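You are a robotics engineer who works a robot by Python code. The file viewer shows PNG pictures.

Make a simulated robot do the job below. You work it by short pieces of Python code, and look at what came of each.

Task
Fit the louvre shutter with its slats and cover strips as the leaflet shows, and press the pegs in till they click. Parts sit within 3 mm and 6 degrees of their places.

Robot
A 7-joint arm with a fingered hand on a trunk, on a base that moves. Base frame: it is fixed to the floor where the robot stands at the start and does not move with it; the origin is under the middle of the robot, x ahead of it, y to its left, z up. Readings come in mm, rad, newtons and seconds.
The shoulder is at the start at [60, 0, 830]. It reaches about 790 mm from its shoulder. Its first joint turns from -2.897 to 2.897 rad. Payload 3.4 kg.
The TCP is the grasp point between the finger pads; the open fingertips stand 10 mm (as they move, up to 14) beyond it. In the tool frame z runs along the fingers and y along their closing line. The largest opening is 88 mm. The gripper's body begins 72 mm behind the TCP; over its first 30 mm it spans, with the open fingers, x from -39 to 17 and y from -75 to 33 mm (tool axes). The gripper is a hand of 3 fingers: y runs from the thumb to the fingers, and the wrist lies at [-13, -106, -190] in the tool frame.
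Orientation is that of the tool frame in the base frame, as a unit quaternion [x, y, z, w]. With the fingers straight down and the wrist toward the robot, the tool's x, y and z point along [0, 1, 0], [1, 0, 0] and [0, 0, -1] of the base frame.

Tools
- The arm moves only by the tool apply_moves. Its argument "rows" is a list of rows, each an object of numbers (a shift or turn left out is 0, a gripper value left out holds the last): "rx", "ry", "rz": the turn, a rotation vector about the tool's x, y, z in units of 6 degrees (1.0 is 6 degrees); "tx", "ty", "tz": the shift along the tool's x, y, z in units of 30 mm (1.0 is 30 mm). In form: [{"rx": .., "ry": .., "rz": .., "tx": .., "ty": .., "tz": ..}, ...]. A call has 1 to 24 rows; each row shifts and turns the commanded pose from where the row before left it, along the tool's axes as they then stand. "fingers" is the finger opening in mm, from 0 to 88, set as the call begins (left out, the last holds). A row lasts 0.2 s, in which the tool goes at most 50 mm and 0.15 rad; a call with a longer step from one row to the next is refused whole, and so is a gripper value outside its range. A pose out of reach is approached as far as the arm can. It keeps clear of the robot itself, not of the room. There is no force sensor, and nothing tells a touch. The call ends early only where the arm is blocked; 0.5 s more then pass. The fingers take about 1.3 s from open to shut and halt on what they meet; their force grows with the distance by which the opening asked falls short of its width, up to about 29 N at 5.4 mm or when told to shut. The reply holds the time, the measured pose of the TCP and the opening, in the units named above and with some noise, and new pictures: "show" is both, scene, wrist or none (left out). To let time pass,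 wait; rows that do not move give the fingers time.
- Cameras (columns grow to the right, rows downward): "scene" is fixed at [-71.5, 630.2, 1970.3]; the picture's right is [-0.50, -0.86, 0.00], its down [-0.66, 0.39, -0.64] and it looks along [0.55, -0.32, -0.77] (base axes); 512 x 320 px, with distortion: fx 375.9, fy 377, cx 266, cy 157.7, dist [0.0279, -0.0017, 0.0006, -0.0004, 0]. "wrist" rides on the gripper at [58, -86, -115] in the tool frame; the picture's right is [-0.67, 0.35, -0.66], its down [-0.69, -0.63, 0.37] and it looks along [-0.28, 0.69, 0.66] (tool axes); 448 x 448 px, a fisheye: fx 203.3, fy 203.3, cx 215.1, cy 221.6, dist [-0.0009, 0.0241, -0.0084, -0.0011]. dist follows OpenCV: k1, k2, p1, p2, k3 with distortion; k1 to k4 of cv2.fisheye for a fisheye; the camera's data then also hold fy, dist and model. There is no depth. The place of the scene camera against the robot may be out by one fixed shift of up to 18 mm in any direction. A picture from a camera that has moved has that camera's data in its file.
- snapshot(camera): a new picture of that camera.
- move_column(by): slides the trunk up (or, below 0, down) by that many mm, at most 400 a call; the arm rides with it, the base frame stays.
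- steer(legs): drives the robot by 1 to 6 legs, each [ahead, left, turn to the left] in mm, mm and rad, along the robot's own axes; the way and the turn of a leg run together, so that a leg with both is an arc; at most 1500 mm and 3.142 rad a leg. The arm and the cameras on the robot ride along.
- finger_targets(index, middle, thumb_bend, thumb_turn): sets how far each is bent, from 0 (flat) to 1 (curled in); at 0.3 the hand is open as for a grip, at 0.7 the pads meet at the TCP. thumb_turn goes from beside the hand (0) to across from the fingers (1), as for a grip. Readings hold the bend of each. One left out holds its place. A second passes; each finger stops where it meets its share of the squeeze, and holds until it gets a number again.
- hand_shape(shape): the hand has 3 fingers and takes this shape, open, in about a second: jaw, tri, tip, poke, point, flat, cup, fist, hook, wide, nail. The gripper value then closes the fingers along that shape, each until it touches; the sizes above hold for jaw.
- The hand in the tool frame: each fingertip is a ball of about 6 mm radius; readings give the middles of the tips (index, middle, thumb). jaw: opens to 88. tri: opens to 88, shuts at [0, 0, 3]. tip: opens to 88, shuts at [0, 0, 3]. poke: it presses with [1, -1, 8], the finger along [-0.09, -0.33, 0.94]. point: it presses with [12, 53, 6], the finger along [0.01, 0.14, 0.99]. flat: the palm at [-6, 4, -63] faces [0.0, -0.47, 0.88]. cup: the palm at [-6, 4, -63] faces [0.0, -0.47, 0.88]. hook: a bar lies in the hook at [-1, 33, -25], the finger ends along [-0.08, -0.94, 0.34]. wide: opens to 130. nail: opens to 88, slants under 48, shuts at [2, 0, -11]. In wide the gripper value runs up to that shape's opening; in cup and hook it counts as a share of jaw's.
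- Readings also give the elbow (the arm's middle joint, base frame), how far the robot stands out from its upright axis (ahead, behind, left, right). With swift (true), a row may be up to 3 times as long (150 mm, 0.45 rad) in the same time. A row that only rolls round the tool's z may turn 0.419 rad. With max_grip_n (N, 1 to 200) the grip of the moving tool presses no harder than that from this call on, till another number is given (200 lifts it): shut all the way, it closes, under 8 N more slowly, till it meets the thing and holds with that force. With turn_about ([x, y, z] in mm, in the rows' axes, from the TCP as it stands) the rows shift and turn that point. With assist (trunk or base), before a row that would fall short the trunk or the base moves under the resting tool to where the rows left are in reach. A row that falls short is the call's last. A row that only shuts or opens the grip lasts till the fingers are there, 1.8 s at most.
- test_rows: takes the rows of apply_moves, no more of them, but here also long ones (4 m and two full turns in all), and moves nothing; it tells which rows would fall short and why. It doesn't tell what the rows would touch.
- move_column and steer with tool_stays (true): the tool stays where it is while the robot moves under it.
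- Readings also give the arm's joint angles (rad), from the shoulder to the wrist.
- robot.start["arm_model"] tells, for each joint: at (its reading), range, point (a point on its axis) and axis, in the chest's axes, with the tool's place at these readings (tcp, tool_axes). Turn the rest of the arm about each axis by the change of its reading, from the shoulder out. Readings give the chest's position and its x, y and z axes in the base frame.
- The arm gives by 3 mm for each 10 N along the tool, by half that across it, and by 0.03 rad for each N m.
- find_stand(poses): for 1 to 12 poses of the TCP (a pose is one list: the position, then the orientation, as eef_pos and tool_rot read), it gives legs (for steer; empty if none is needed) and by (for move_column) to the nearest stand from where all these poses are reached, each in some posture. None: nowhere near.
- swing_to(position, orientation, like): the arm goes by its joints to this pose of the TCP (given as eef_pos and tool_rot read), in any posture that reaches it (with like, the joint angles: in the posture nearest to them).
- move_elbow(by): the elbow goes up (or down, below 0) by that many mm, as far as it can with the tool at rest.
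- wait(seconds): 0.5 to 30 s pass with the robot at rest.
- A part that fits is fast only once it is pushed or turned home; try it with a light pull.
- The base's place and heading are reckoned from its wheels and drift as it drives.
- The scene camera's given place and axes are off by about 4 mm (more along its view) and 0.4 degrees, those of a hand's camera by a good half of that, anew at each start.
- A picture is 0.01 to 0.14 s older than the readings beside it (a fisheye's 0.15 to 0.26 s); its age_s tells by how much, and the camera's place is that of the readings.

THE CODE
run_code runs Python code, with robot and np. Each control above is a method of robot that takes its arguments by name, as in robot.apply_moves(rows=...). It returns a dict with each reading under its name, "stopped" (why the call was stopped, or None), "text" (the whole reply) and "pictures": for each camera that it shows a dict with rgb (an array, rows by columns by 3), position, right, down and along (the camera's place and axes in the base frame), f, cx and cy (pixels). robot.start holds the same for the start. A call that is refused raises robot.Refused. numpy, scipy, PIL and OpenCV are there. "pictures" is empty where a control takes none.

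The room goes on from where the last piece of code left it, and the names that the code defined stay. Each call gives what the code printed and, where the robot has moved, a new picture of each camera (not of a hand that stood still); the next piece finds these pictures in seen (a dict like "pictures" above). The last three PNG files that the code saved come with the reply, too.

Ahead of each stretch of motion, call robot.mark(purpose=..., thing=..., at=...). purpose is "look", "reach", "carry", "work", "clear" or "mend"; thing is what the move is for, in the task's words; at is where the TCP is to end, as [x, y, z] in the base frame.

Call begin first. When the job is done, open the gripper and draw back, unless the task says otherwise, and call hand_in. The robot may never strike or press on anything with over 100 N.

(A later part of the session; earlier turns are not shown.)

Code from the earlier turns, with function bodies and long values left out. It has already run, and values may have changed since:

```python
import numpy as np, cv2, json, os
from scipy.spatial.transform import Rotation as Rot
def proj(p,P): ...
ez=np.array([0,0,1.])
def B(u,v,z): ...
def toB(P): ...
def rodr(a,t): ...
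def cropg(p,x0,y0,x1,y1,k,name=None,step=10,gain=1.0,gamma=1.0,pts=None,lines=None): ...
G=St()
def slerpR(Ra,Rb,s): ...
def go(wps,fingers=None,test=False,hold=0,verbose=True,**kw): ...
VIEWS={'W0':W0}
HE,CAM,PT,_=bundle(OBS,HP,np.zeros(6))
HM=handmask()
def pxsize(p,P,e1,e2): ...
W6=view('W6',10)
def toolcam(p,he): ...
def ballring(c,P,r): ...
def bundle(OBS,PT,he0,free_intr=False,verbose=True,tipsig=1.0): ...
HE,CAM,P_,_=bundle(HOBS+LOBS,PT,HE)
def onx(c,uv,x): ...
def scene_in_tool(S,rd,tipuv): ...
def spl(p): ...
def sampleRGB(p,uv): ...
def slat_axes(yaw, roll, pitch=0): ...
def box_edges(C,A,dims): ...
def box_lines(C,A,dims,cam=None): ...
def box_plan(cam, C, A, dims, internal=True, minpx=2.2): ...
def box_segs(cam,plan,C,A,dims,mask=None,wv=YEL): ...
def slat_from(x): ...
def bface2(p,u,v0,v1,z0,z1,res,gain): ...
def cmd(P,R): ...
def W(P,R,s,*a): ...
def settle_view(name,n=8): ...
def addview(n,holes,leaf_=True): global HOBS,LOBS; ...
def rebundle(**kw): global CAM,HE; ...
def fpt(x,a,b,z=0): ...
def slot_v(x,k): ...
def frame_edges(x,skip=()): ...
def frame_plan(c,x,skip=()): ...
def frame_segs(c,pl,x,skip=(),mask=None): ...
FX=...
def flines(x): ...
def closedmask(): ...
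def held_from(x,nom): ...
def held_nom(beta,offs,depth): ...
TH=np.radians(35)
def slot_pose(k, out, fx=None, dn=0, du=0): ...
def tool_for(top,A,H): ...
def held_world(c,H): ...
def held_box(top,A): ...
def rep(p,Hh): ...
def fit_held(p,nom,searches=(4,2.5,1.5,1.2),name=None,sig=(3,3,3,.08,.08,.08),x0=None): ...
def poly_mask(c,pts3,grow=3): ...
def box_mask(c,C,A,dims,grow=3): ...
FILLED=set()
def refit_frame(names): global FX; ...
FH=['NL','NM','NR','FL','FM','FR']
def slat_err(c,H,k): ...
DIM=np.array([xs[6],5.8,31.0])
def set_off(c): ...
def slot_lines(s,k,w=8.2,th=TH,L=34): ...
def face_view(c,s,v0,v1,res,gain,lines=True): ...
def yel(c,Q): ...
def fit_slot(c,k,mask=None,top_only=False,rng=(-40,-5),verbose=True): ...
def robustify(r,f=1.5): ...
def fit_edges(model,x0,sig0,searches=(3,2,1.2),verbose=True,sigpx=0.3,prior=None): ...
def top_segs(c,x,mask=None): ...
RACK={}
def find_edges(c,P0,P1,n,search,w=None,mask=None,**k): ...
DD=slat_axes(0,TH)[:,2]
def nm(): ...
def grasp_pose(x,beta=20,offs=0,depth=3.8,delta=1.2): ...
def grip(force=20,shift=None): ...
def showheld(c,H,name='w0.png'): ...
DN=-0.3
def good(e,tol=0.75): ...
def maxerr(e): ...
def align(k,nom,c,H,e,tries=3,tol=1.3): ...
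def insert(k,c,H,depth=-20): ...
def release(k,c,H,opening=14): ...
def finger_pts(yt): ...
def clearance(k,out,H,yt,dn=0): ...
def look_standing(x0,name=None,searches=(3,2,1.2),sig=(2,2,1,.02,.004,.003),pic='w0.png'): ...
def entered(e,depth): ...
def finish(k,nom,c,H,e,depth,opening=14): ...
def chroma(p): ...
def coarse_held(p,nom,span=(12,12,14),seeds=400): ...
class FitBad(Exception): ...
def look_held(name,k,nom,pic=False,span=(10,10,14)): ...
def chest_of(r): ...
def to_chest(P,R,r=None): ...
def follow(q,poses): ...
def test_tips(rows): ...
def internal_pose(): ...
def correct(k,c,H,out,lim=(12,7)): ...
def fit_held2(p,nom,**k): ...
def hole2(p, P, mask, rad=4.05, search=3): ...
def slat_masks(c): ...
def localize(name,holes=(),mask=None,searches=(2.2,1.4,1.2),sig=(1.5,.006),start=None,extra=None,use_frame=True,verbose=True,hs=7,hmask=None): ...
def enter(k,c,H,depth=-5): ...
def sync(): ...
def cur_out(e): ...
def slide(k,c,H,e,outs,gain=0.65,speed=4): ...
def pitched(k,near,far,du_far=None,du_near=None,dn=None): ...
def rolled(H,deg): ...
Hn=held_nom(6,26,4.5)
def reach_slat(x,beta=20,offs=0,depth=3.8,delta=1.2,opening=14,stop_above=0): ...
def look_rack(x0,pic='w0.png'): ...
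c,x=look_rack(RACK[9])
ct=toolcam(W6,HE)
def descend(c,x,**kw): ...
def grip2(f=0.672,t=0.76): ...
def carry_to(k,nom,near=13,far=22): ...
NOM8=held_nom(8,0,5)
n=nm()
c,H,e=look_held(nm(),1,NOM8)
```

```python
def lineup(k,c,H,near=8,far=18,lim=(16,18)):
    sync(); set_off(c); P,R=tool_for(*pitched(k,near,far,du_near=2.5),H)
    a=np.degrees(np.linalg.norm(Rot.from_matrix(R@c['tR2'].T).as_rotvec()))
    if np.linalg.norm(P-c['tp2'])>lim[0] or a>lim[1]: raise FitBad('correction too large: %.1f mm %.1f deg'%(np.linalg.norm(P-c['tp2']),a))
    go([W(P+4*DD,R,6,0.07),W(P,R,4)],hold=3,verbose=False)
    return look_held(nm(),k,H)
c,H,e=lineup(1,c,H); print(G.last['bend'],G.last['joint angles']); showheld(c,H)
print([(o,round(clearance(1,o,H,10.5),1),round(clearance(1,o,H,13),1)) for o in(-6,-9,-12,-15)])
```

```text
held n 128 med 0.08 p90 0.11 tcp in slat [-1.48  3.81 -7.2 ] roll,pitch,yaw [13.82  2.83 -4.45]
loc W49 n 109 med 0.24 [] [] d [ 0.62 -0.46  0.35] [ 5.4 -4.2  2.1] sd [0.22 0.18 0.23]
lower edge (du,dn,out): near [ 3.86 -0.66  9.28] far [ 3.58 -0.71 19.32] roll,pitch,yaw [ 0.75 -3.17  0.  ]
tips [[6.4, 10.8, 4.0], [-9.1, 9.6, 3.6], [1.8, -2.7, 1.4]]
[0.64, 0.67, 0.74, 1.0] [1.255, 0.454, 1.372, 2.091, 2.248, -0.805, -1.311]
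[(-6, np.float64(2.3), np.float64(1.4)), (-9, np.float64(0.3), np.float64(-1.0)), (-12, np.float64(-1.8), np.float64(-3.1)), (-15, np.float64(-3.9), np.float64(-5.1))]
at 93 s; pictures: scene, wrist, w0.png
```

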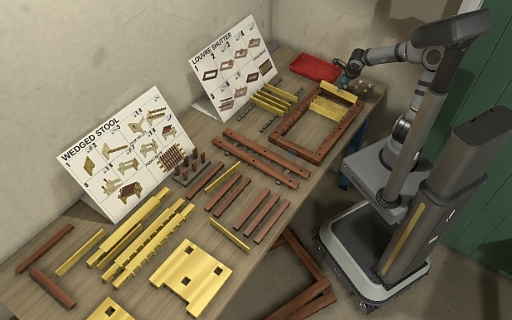

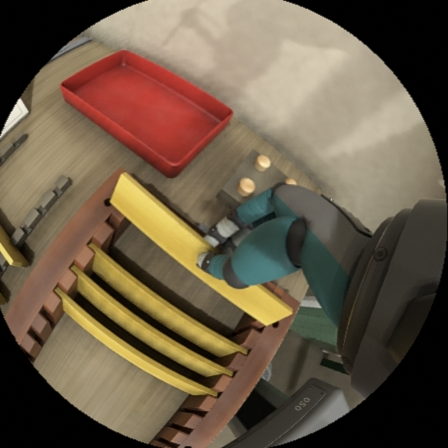

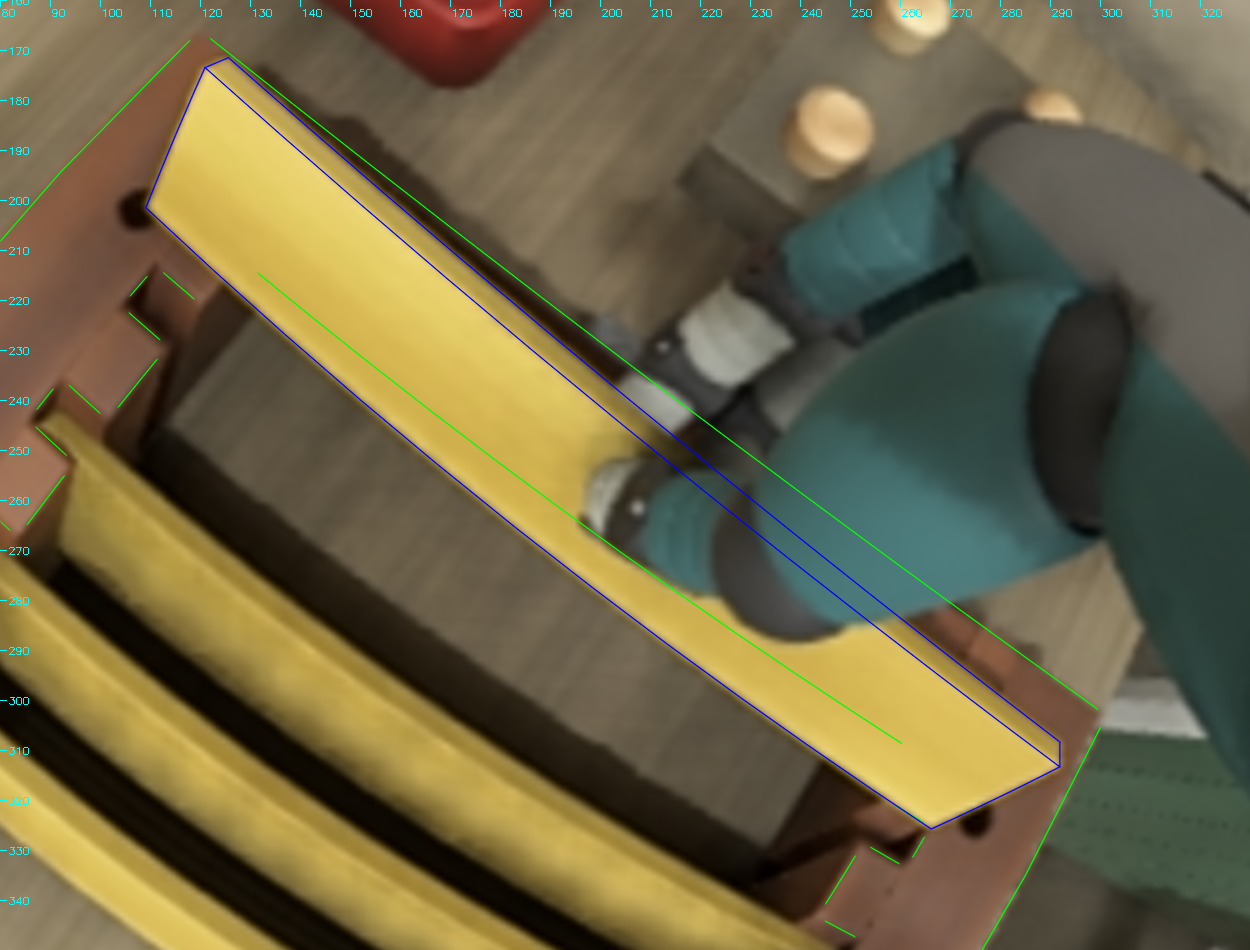

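```python
import inspect
names=['go','W','sync','set_off','settle_view','avgsnap','localize','look_held','fit_held2','slat_err','correct','lineup','slide','release','fit_slot','clearance','rolled','pitched','slot_pose','tool_for','held_nom','held_world','showheld']
names=['go','W','sync','set_off','settle_view','other','meas','brief','nm','frame_edges','frame_plan','slat_masks','fit_edges','find_edges']
names=['grasp_pose','reach_slat','look_rack','look_standing','descend','grip2','carry_to','slat_from','frameR','tiltY','finger_pts','held_box','box_lines','box_segs','box_plan','box_mask','_fh','entered','cur_out','maxerr']
names=['mkcam','toolcam','proj','ray','tri','onz','cropg','btop','plane','topview','adj','hole2','flines','fpt','slot_v','slat_axes','yel','fk','ik','follow','bestik','to_chest','internal_pose','B','toB']
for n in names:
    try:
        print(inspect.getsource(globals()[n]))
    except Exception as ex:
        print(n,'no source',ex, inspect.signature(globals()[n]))
showheld(c,H)
```

```text
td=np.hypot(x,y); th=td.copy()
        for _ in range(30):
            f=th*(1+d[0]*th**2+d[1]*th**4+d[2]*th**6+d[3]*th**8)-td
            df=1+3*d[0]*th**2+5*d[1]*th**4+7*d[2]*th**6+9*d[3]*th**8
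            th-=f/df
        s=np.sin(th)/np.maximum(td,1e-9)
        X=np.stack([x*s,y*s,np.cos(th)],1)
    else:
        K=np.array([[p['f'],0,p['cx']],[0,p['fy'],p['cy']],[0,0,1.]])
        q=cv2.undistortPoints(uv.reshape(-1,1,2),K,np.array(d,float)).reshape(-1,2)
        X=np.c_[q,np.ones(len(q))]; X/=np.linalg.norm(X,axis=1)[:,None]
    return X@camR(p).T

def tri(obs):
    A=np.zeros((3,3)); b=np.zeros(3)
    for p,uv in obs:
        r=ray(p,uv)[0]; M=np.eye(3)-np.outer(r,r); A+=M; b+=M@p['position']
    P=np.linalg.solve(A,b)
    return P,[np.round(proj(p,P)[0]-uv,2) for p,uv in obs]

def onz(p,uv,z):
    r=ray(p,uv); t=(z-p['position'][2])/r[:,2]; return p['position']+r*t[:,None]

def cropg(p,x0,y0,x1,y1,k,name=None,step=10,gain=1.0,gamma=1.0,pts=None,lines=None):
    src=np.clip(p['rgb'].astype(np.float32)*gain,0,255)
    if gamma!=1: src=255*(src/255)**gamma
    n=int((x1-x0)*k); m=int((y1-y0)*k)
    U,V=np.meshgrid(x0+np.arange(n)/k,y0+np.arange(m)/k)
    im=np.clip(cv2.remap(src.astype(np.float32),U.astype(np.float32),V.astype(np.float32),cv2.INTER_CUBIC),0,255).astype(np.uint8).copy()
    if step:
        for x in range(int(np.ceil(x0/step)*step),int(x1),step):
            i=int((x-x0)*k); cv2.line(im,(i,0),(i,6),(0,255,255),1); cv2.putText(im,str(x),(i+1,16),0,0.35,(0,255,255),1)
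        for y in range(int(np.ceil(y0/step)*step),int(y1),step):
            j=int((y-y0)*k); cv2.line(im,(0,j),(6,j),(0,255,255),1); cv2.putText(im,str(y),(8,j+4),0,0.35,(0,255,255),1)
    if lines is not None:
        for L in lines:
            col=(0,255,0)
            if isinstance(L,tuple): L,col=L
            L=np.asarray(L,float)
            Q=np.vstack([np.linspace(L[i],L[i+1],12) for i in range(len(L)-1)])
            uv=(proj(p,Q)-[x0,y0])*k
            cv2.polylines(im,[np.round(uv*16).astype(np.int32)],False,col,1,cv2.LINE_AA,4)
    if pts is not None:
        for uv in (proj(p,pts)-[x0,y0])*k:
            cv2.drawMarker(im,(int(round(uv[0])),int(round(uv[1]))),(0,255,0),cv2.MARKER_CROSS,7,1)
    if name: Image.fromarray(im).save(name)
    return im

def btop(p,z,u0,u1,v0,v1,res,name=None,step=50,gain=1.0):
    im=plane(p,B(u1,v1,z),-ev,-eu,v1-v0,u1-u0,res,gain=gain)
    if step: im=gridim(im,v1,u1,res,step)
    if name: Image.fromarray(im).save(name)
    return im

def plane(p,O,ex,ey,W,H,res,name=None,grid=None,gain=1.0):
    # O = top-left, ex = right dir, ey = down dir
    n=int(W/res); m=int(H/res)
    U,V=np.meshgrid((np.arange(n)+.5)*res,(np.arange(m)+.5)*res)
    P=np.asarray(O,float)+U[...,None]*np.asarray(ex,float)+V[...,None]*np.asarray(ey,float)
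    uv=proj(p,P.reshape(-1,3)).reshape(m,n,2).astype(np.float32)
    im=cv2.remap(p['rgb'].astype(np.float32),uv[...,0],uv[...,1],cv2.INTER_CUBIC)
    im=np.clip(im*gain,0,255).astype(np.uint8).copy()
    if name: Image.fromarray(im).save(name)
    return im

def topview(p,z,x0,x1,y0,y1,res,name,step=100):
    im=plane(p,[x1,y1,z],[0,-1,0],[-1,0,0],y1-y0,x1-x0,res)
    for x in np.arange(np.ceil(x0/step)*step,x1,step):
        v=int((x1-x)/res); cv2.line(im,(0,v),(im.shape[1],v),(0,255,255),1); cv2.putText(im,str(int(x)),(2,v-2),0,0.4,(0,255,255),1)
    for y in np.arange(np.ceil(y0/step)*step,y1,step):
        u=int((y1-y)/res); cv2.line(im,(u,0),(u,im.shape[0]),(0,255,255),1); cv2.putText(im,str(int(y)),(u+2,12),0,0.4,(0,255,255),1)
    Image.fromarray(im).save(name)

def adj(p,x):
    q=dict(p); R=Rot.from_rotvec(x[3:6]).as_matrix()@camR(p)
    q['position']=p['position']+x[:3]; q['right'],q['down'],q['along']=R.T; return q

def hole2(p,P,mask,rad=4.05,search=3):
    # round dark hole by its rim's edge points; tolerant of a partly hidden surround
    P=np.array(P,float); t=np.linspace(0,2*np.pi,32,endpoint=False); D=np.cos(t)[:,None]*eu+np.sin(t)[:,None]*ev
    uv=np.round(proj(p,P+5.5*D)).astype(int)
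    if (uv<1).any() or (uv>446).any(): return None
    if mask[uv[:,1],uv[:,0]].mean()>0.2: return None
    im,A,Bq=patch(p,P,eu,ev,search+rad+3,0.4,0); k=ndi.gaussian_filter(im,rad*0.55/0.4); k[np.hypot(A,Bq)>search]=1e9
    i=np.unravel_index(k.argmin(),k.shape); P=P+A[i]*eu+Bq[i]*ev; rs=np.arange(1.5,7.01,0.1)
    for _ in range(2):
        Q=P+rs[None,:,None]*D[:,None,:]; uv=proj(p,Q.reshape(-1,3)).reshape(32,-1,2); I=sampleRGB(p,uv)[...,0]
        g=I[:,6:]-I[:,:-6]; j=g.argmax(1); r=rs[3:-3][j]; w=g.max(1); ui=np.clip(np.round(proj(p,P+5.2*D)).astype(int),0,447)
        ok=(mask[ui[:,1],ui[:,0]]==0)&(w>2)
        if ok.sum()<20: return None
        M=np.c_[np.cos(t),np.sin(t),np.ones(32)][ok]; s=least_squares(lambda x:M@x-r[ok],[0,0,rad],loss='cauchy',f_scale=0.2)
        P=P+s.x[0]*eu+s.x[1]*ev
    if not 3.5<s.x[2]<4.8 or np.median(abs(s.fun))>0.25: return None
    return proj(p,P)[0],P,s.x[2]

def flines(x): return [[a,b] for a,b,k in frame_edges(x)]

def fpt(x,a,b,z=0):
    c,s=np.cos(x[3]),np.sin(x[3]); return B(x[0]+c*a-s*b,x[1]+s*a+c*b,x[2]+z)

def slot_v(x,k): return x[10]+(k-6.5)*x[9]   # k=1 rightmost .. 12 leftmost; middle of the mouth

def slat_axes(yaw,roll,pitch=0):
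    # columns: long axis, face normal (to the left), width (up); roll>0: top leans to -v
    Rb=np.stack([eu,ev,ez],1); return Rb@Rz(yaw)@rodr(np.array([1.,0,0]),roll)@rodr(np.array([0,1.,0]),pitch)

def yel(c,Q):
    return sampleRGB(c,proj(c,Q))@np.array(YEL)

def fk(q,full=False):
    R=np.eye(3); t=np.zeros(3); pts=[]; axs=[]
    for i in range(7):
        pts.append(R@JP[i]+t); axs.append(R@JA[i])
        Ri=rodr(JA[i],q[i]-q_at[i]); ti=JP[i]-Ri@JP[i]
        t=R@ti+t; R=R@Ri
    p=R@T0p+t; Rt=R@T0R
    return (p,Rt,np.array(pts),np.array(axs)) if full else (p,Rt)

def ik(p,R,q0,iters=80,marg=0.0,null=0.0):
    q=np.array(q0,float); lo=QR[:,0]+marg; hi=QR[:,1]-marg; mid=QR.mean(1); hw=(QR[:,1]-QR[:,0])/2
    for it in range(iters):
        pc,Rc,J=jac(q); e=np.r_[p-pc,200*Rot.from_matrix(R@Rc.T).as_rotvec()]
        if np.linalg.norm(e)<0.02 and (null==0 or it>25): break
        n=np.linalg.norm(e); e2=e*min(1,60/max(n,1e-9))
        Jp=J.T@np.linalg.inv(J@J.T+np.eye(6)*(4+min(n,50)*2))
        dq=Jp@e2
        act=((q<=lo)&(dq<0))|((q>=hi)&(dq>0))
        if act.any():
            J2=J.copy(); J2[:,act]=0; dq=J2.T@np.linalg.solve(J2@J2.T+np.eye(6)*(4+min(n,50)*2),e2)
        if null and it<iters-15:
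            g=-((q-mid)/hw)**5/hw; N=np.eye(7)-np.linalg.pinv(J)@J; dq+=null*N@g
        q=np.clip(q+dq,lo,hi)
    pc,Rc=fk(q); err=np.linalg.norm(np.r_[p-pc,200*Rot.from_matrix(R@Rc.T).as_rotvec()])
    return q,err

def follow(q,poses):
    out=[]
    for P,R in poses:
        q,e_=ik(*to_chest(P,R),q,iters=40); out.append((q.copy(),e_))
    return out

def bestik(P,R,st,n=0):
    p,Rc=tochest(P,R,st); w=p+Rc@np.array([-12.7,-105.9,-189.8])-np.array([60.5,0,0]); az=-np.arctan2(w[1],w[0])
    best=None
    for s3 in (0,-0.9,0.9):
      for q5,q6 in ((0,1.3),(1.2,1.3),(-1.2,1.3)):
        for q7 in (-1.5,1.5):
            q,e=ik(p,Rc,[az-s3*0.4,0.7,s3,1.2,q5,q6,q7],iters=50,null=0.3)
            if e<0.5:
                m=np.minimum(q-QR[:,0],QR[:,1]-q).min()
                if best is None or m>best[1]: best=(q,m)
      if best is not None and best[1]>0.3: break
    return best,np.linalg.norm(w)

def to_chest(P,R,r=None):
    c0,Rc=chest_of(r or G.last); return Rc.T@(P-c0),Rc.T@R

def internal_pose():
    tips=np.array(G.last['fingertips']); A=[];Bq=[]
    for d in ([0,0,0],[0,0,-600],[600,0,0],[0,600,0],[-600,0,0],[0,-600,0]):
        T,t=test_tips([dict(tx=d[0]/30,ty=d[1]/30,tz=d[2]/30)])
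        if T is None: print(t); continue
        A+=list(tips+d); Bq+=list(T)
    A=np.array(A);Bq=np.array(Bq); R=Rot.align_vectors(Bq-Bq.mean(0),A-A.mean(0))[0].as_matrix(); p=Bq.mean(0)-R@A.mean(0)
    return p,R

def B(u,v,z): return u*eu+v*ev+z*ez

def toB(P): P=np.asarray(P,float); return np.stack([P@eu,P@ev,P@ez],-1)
at 93 s; pictures: w0.png
```

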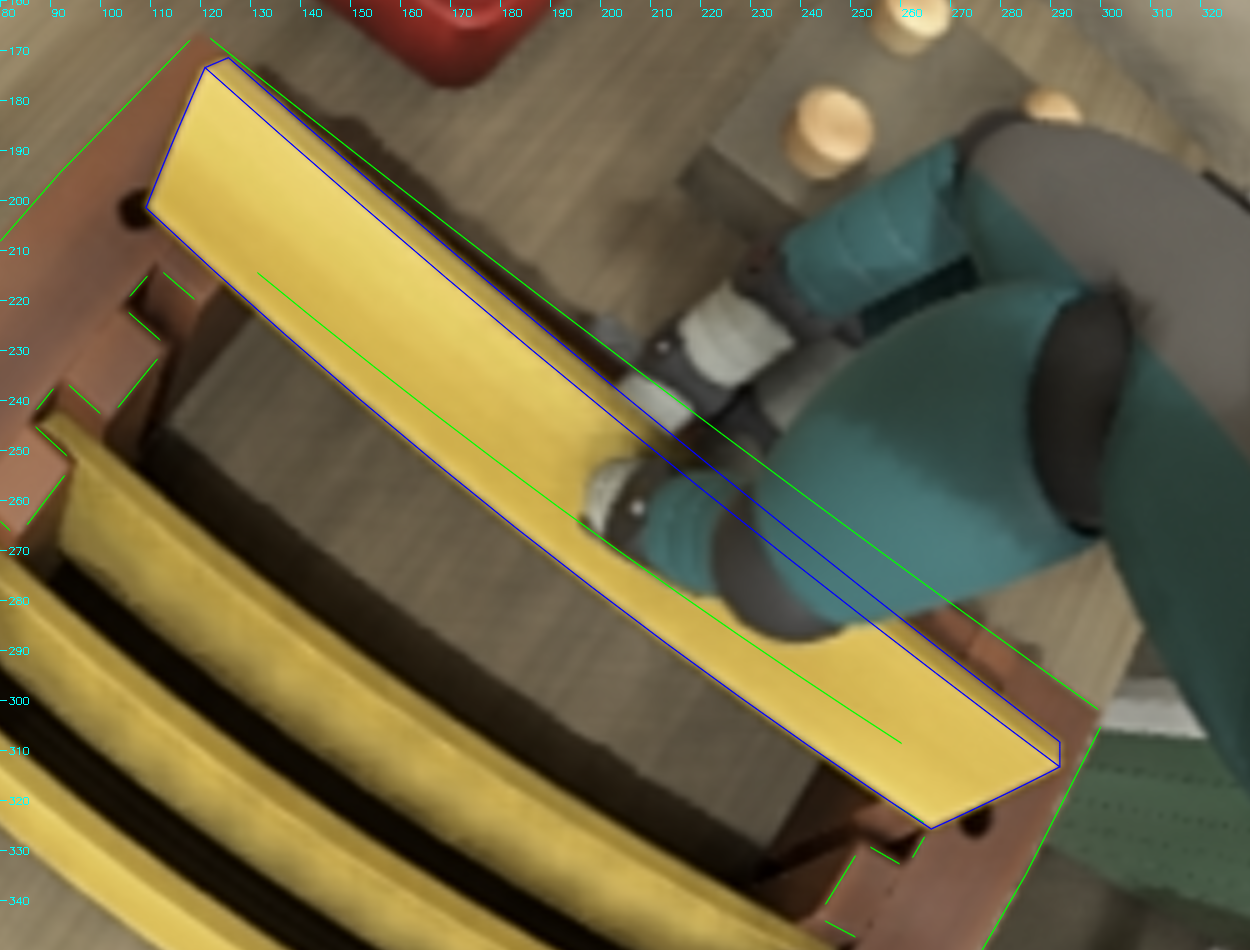

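```python
print(FH, G.loclim, DN, DD, G.n, FILLED, TH)
L=flines(FX)+[(l,(0,0,255)) for l in box_lines(*held_box(*held_world(c,H)),c)]
for k in FILLED: L+=[(l,(255,0,0)) for l in box_lines(*held_box(*slot_pose(k,-35)),c)]
cropg(c,0,100,448,448,2.8,'w1.png',step=20,lines=L,pts=[PT[k] for k in ('NL','NM','NR','FL','FM','FR')])
```

```text
['NL', 'NM', 'NR', 'FL', 'FM', 'FR'] 3.5 -0.3 [ 0.23648226 -0.52255724  0.81915204] 49 {2, 3, 4} 0.6108652381980153
at 93 s; pictures: w1.png
```

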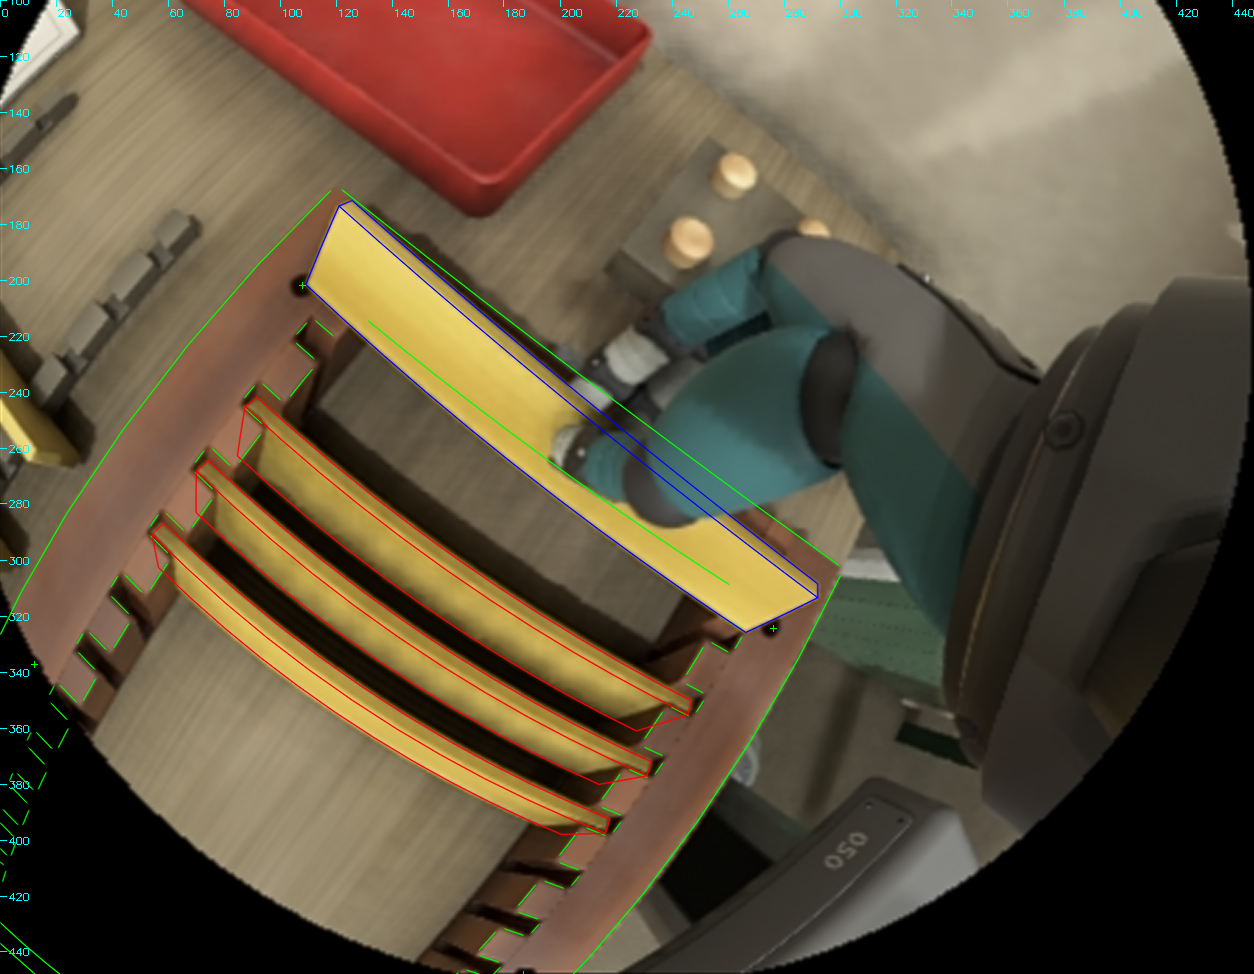

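```python
k=1
def enter_near(k,c,H,e,near=-5,far=5.5,du=-1.0):
    sync(); set_off(c); n0=e[0]['near'][2]
    P1,R1=tool_for(*pitched(k,min(n0-3,4),min(n0-3,4)+10.5,du_near=2.5),H)
    P2,R2=tool_for(*pitched(k,near,far+0.5,du_near=2.2),H)
    P3,R3=tool_for(*pitched(k,near,far,du_near=du),H)
    a=np.degrees(np.linalg.norm(Rot.from_matrix(R1@c['tR2'].T).as_rotvec()))
    if np.linalg.norm(P1-c['tp2'])>14 or a>4: raise FitBad('too large')
    go([W(P1,R1,4,0.03),W(P2,R2,3.5,0.03),W(P3,R3,2,0.03)],hold=3,verbose=False)
    return look_held(nm(),k,H)
robot.mark(purpose='carry',thing='slat',at=tool_for(*slot_pose(1,-10),H)[0].tolist())
c,H,e=enter_near(1,c,H,e); showheld(c,H)
```

```text
held n 129 med 0.09 p90 0.20 tcp in slat [-2.02  3.79 -7.27] roll,pitch,yaw [13.86  2.63 -4.65]
loc W50 n 114 med 0.10 ['FR'] [ 0.03 -0.07] d [-0.66  0.45  0.08] [-1.  -1.3 -0.9] sd [0.16 0.1  0.13]
lower edge (du,dn,out): near [-0.41  0.55 -4.99] far [-0.7  -0.84  5.16] roll,pitch,yaw [-0.26 -3.21 -0.45]
tips [[6.4, 10.8, 4.0], [-9.1, 9.6, 3.6], [1.8, -2.7, 1.4]]
at 95 s; pictures: scene, wrist, w0.png
```

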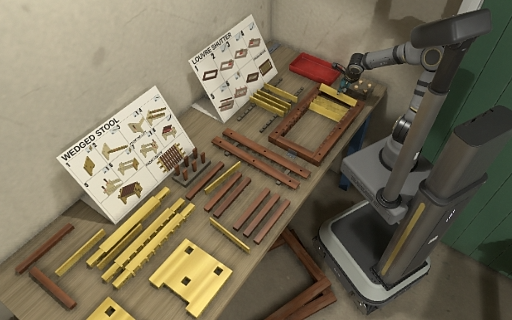

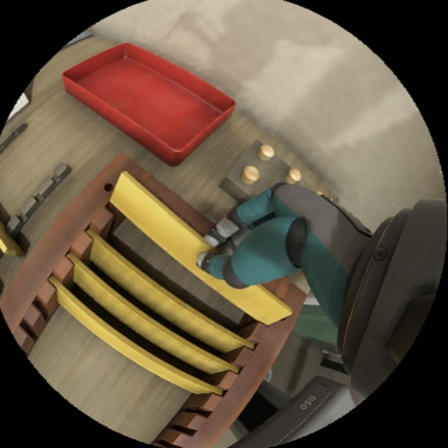

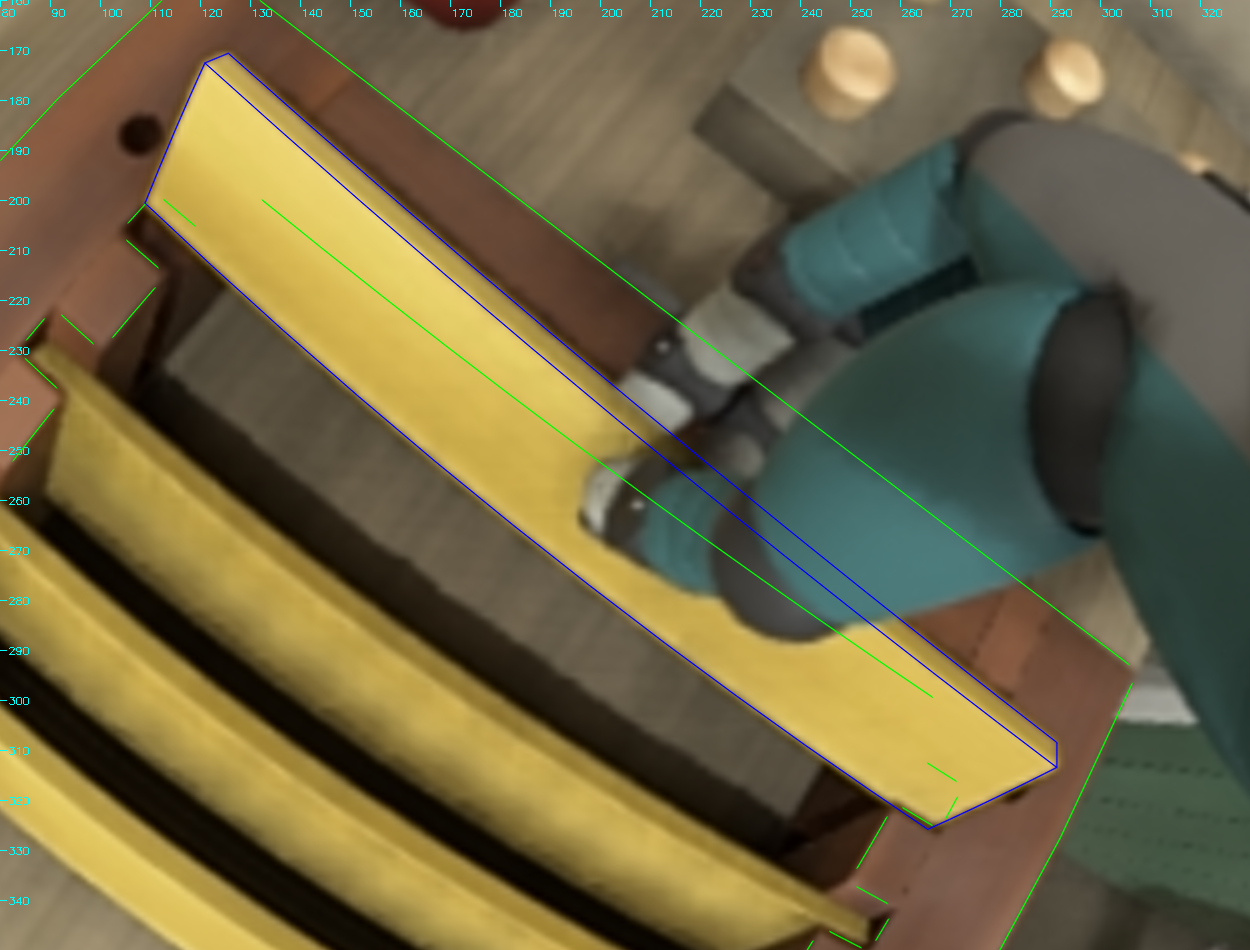

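```python
def lower_far(k,c,H,e,out=-9,du=-0.7,gain=0.7):
    sync(); set_off(c); o=e[0]; n0,f0=o['near'][2],o['far'][2]
    # pose with lateral errors corrected by `gain`, same depths
    P0,R0=tool_for(*pitched(k,n0,f0,du_near=du),H)
    dP=(1-gain)*(c['tp2']-P0); dR=slerpR(np.eye(3),c['tR2']@R0.T,1-gain)
    if np.linalg.norm(c['tp2']-P0)>3.5 or np.linalg.norm(Rot.from_matrix(c['tR2']@R0.T).as_rotvec())>0.05: raise FitBad('too large')
    wp=[]
    for n_,f_,s in((n0,f0-1.5,1.5),(n0-0.5,-4,2),(out,out,3)):
        P,R=tool_for(*pitched(k,n_,f_,du_near=du),H); wp.append(W(P+dP,dR@R,s,0.022))
    go(wp,hold=3,verbose=False)
    return look_held(nm(),k,H)
print([round(clearance(1,o,H,10),1) for o in (-6,-9,-12)])
c,H,e=lower_far(1,c,H,e,out=-9); showheld(c,H)
```

```text
[np.float64(2.5), np.float64(0.4), np.float64(-1.6)]
held n 125 med 0.09 p90 0.22 tcp in slat [-2.02  3.7  -7.47] roll,pitch,yaw [14.8   3.93 -4.38]
loc W51 n 116 med 0.11 [] [] d [-0.26  0.19  0.58] [-1.8 -1.5 -0.4] sd [0.15 0.14 0.13]
lower edge (du,dn,out): near [-0.84  0.42 -6.89] far [ -0.88   0.83 -10.75] roll,pitch,yaw [0.53 1.22 0.12]
tips [[6.4, 10.8, 4.0], [-9.1, 9.6, 3.6], [1.8, -2.7, 1.4]]
at 97 s; pictures: scene, wrist, w0.png
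```

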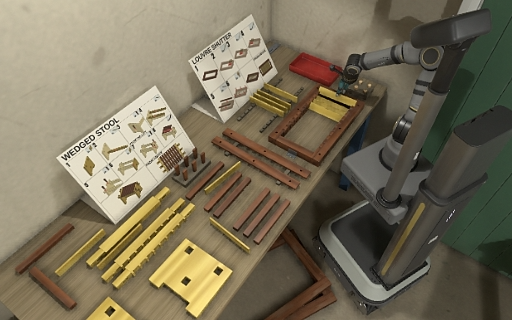

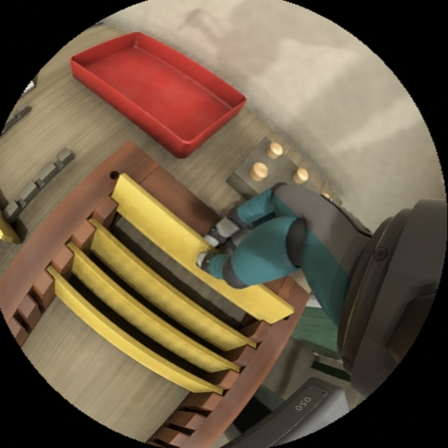

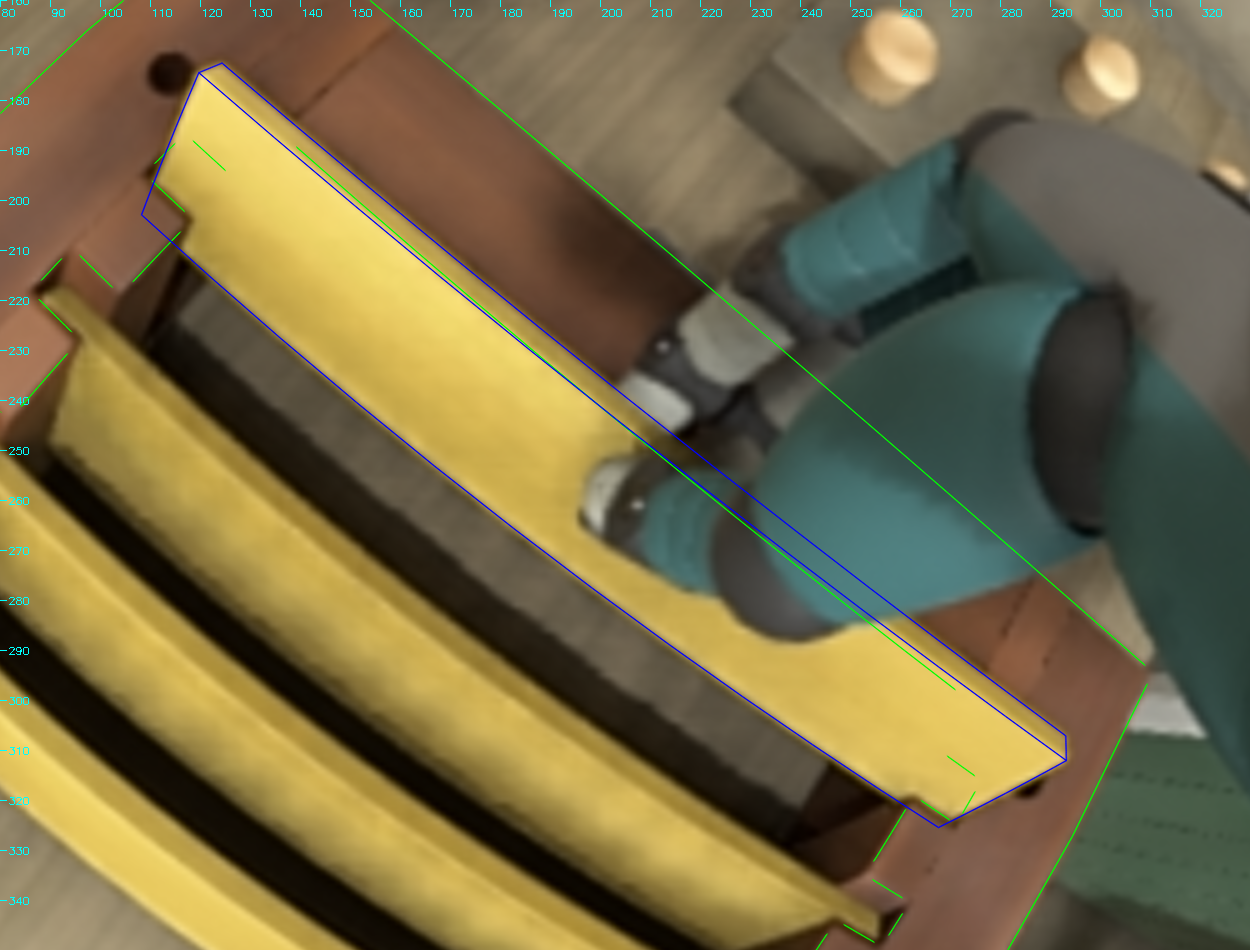

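```python
sync(); set_off(c)
P,R=tool_for(*pitched(1,-10.8,-10.0,du_near=-0.35,dn=0.1),H)
print(toB(P-c['tp2']))
go([W(P,R,1.5,0.012)],hold=3,verbose=False)
c,H,e=look_held(nm(),1,H); showheld(c,H)
```

```text
[-0.08965043  0.70822292 -1.53348172]
held n 124 med 0.09 p90 0.20 tcp in slat [-2.43  3.7  -7.57] roll,pitch,yaw [15.31  5.92 -4.15]
loc W52 n 112 med 0.11 [] [] d [-0.54  0.24 -0.17] [-0.9 -2.6 -0.1] sd [0.16 0.13 0.13]
lower edge (du,dn,out): near [-0.9   0.79 -7.27] far [ -0.99   0.8  -12.97] roll,pitch,yaw [ 0.51  1.8  -0.  ]
tips [[6.4, 10.8, 4.0], [-9.1, 9.6, 3.6], [1.8, -2.7, 1.4]]
at 98 s; pictures: scene, wrist, w0.png
```

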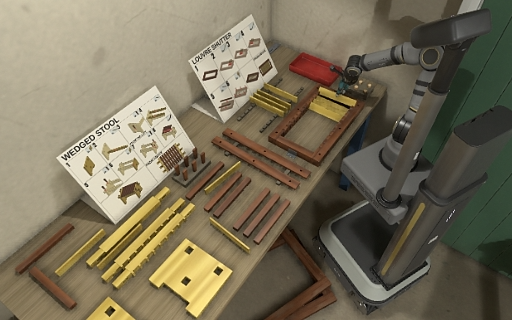

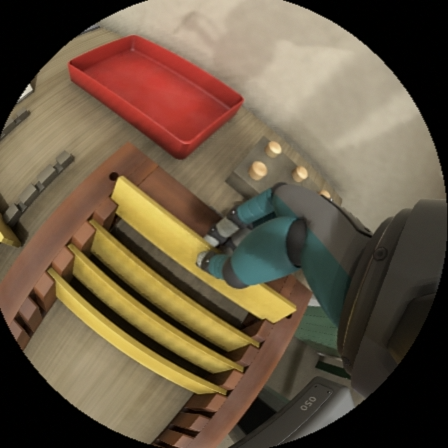

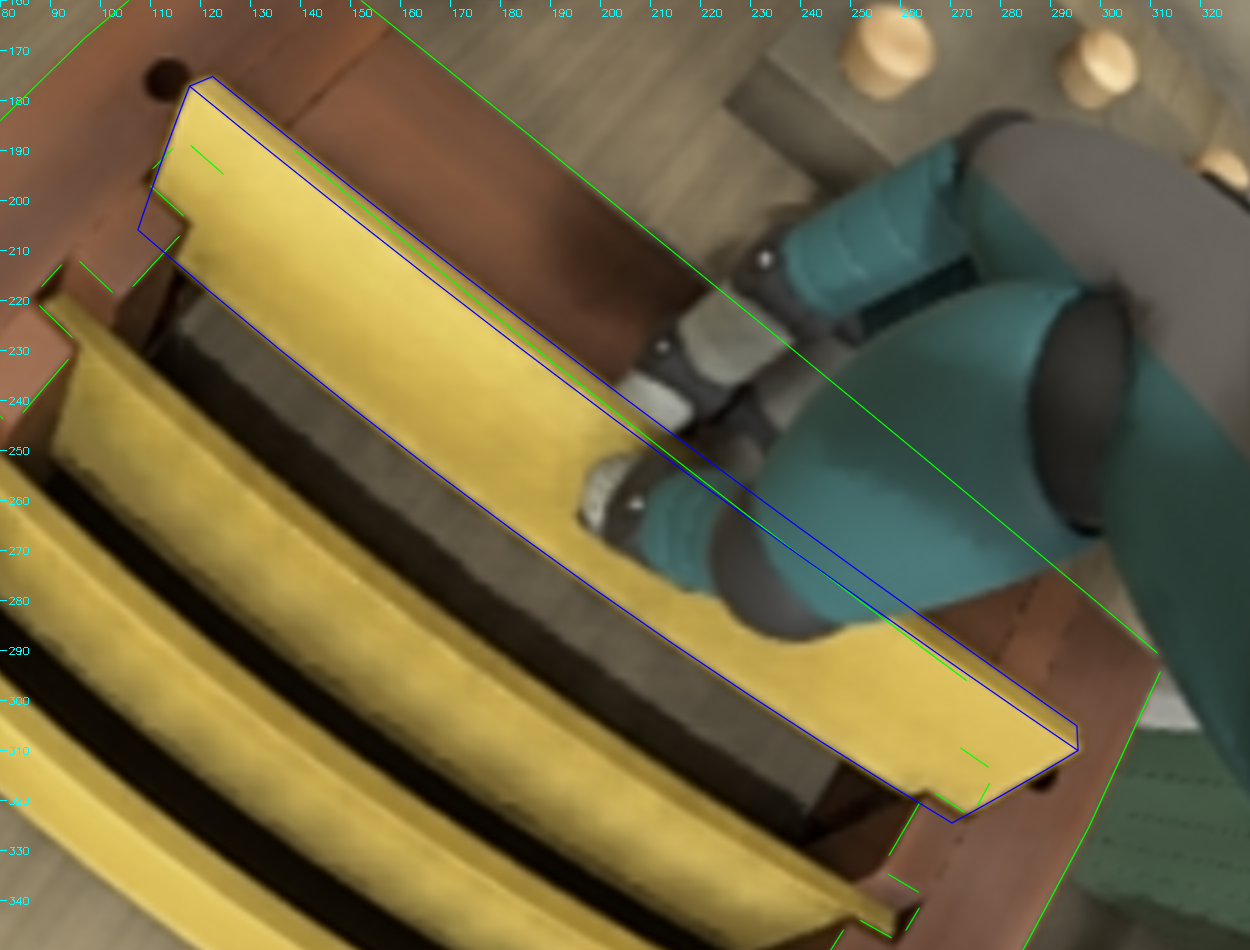

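```python
sync(); set_off(c)
t0,A0_=slot_pose(1,0)
P1=c['tp2']+0.9*A0_[:,0]-0.5*A0_[:,1]
P,R=tool_for(*pitched(1,-10.8,-10.0,du_near=0.0,dn=0.3),H)
print(toB(P-c['tp2']),toB(P1-c['tp2']))
P=P+((P1-P)@A0_[:,0])*A0_[:,0]
go([W(P1,c['tR2'],1.0),W(P,R,1.5,0.012)],hold=3,verbose=False)
c,H,e=look_held(nm(),1,H); showheld(c,H)
```

```text
[ 0.10314951 -0.01111141 -0.48180665] [ 0.90023901 -0.40905041 -0.28678822]
held n 125 med 0.10 p90 0.20 tcp in slat [-1.99  3.66 -7.47] roll,pitch,yaw [15.56  4.66 -4.36]
loc W53 n 111 med 0.10 [] [] d [-0.84  0.17 -0.52] [ 0.4 -3.1 -1.6] sd [0.17 0.14 0.13]
lower edge (du,dn,out): near [ -0.05   0.9  -12.78] far [-0.12  0.7  -7.8 ] roll,pitch,yaw [ 0.27 -1.57 -0.06]
tips [[6.4, 10.8, 4.0], [-9.1, 9.6, 3.6], [1.8, -2.7, 1.4]]
at 100 s; pictures: scene, wrist, w0.png
```

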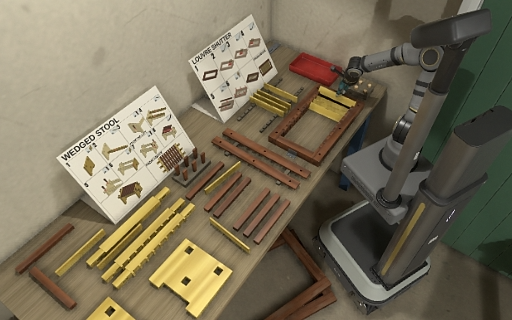

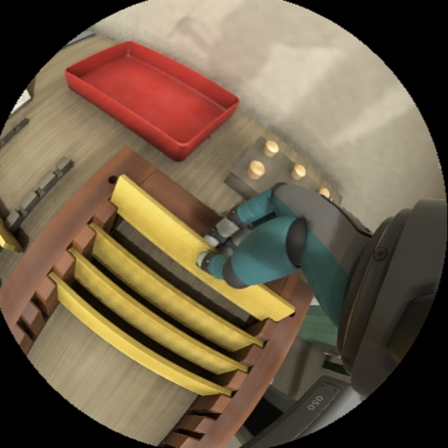

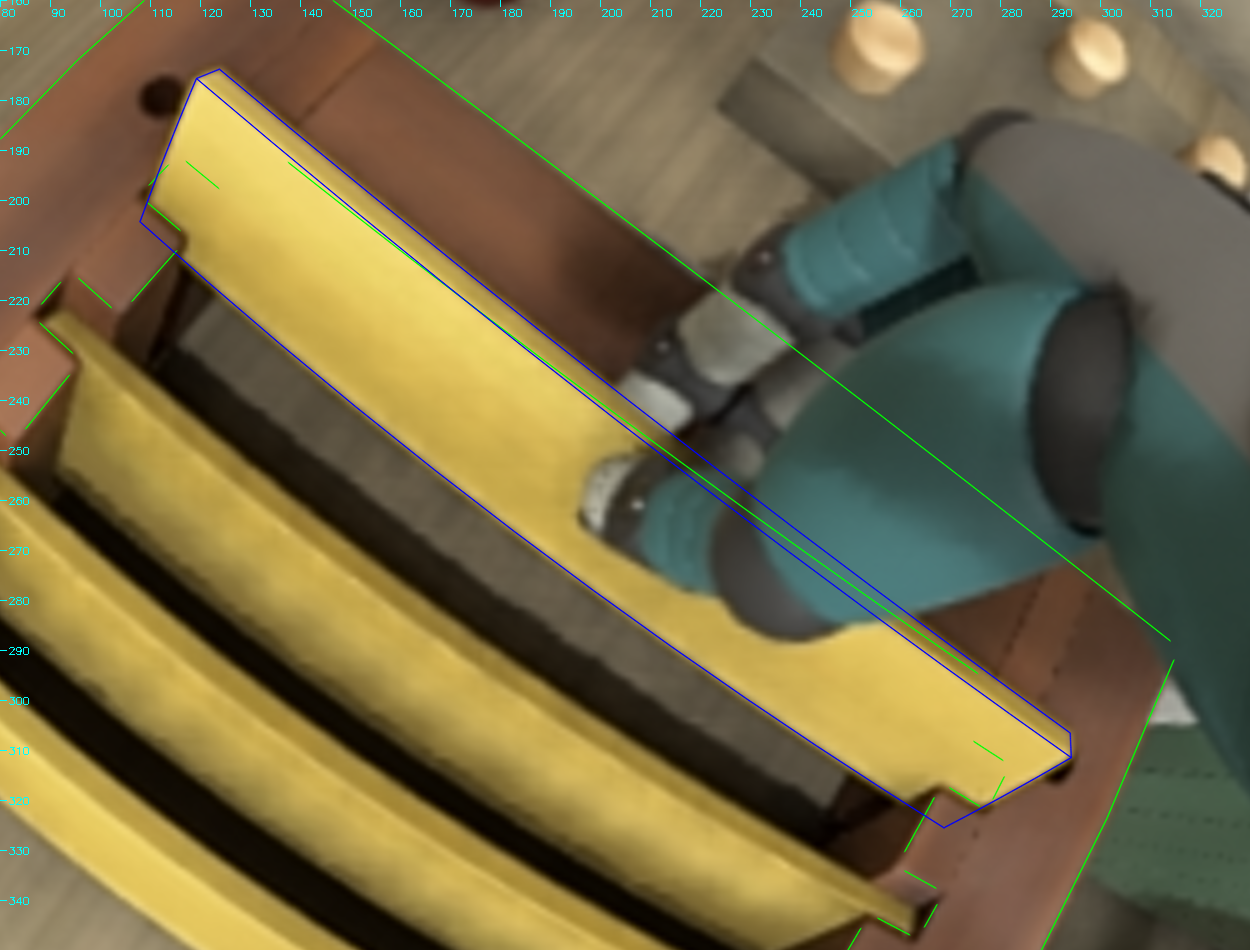

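```python
sync(); set_off(c)
P,R=tool_for(*pitched(1,-10.5,-10.5,du_near=-0.15,dn=0.6),H)
print(toB(P-c['tp2']))
go([W(P,R,1.5,0.014)],hold=3,verbose=False)
c,H,e=look_held(nm(),1,H); showheld(c,H)
if abs(e[0]['near'][2]-e[0]['far'][2])<2.6:
    c,x=release(1,c,H,14)
```

```text
[ 0.58051692  0.01997195 -0.18569078]
held n 125 med 0.09 p90 0.20 tcp in slat [-1.76  3.72 -7.58] roll,pitch,yaw [16.51  3.8  -4.38]
loc W54 n 111 med 0.10 [] [] d [-1.    0.56 -0.37] [-0.8 -2.9 -0.3] sd [0.16 0.13 0.13]
lower edge (du,dn,out): near [  0.83   0.93 -11.61] far [ 0.8   0.7  -8.45] roll,pitch,yaw [ 1.   -1.   -0.06]
tips [[4.3, 11.2, 4.6], [-10.4, 10.3, 3.3], [1.8, -2.7, 1.4]]
at 101 s; pictures: scene, wrist, w0.png
```

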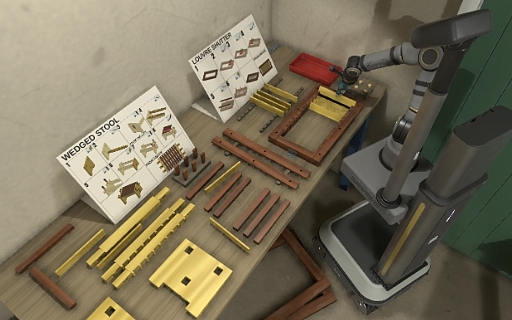

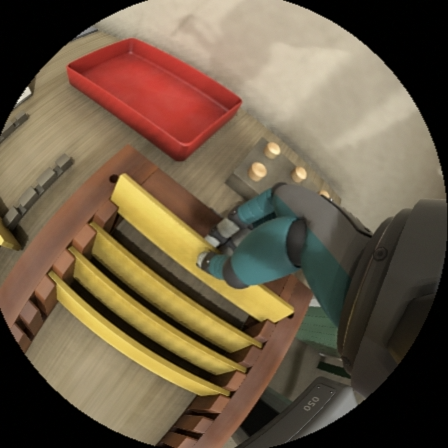

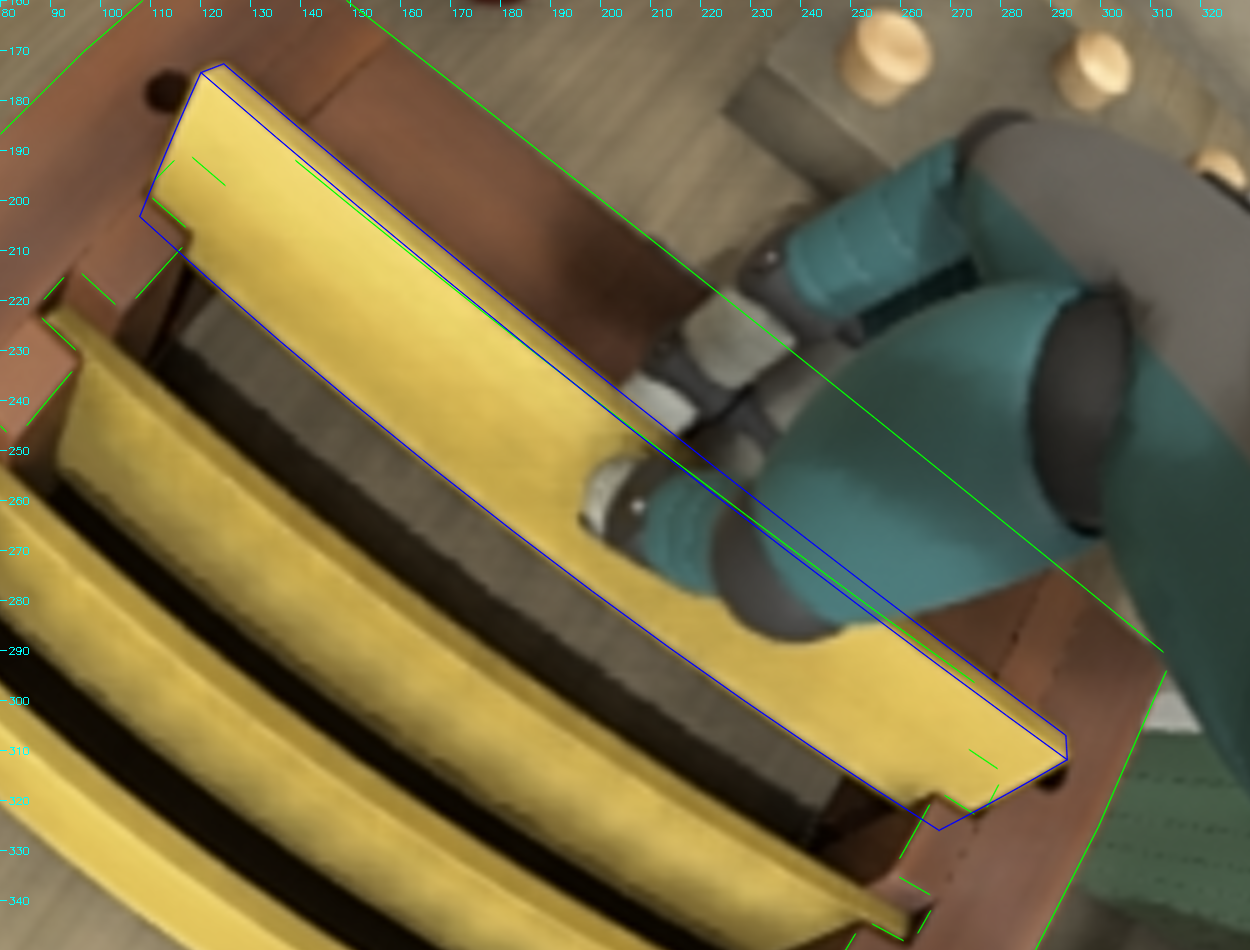

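```python
robot.mark(purpose='clear',thing='slat',at=(c['tp2']+22*DD).tolist())
r=robot.finger_targets(thumb_bend=0.62); G.last=r; G.log.append(r); print(r['t'],r['bend'],r['fingertips'])
def look_slot(k,pic='w0.png'):
    n=nm(); c=settle_view(n); top,A=slot_pose(k,-25); VIEWS[n]['mask']=HM|box_mask(c,top-A[:,2]*16,A,[185,8,60])
    c=localize(n,FH); t,A,x=fit_slot(c,k)
    if pic: cropg(c,80,160,330,350,5,pic,lines=[(l,(0,0,255)) for l in box_lines(*held_box(t,A),c)])
    return c,x
c,x=look_slot(1)
```

```text
102.2 [0.66, 0.68, 0.6, 1.0] [[4.0, 9.0, 4.7], [-9.9, 8.8, 1.8], [0.4, -17.5, 2.2]]
loc W55 n 104 med 0.10 [] [] d [-0.9   0.55 -0.37] [-0.6 -4.  -1.7] sd [0.17 0.13 0.14]
slot 1 n 52 med 0.50 out near -14.9 far -11.3 dn -0.04
at 102 s; pictures: scene, wrist, w0.png
```

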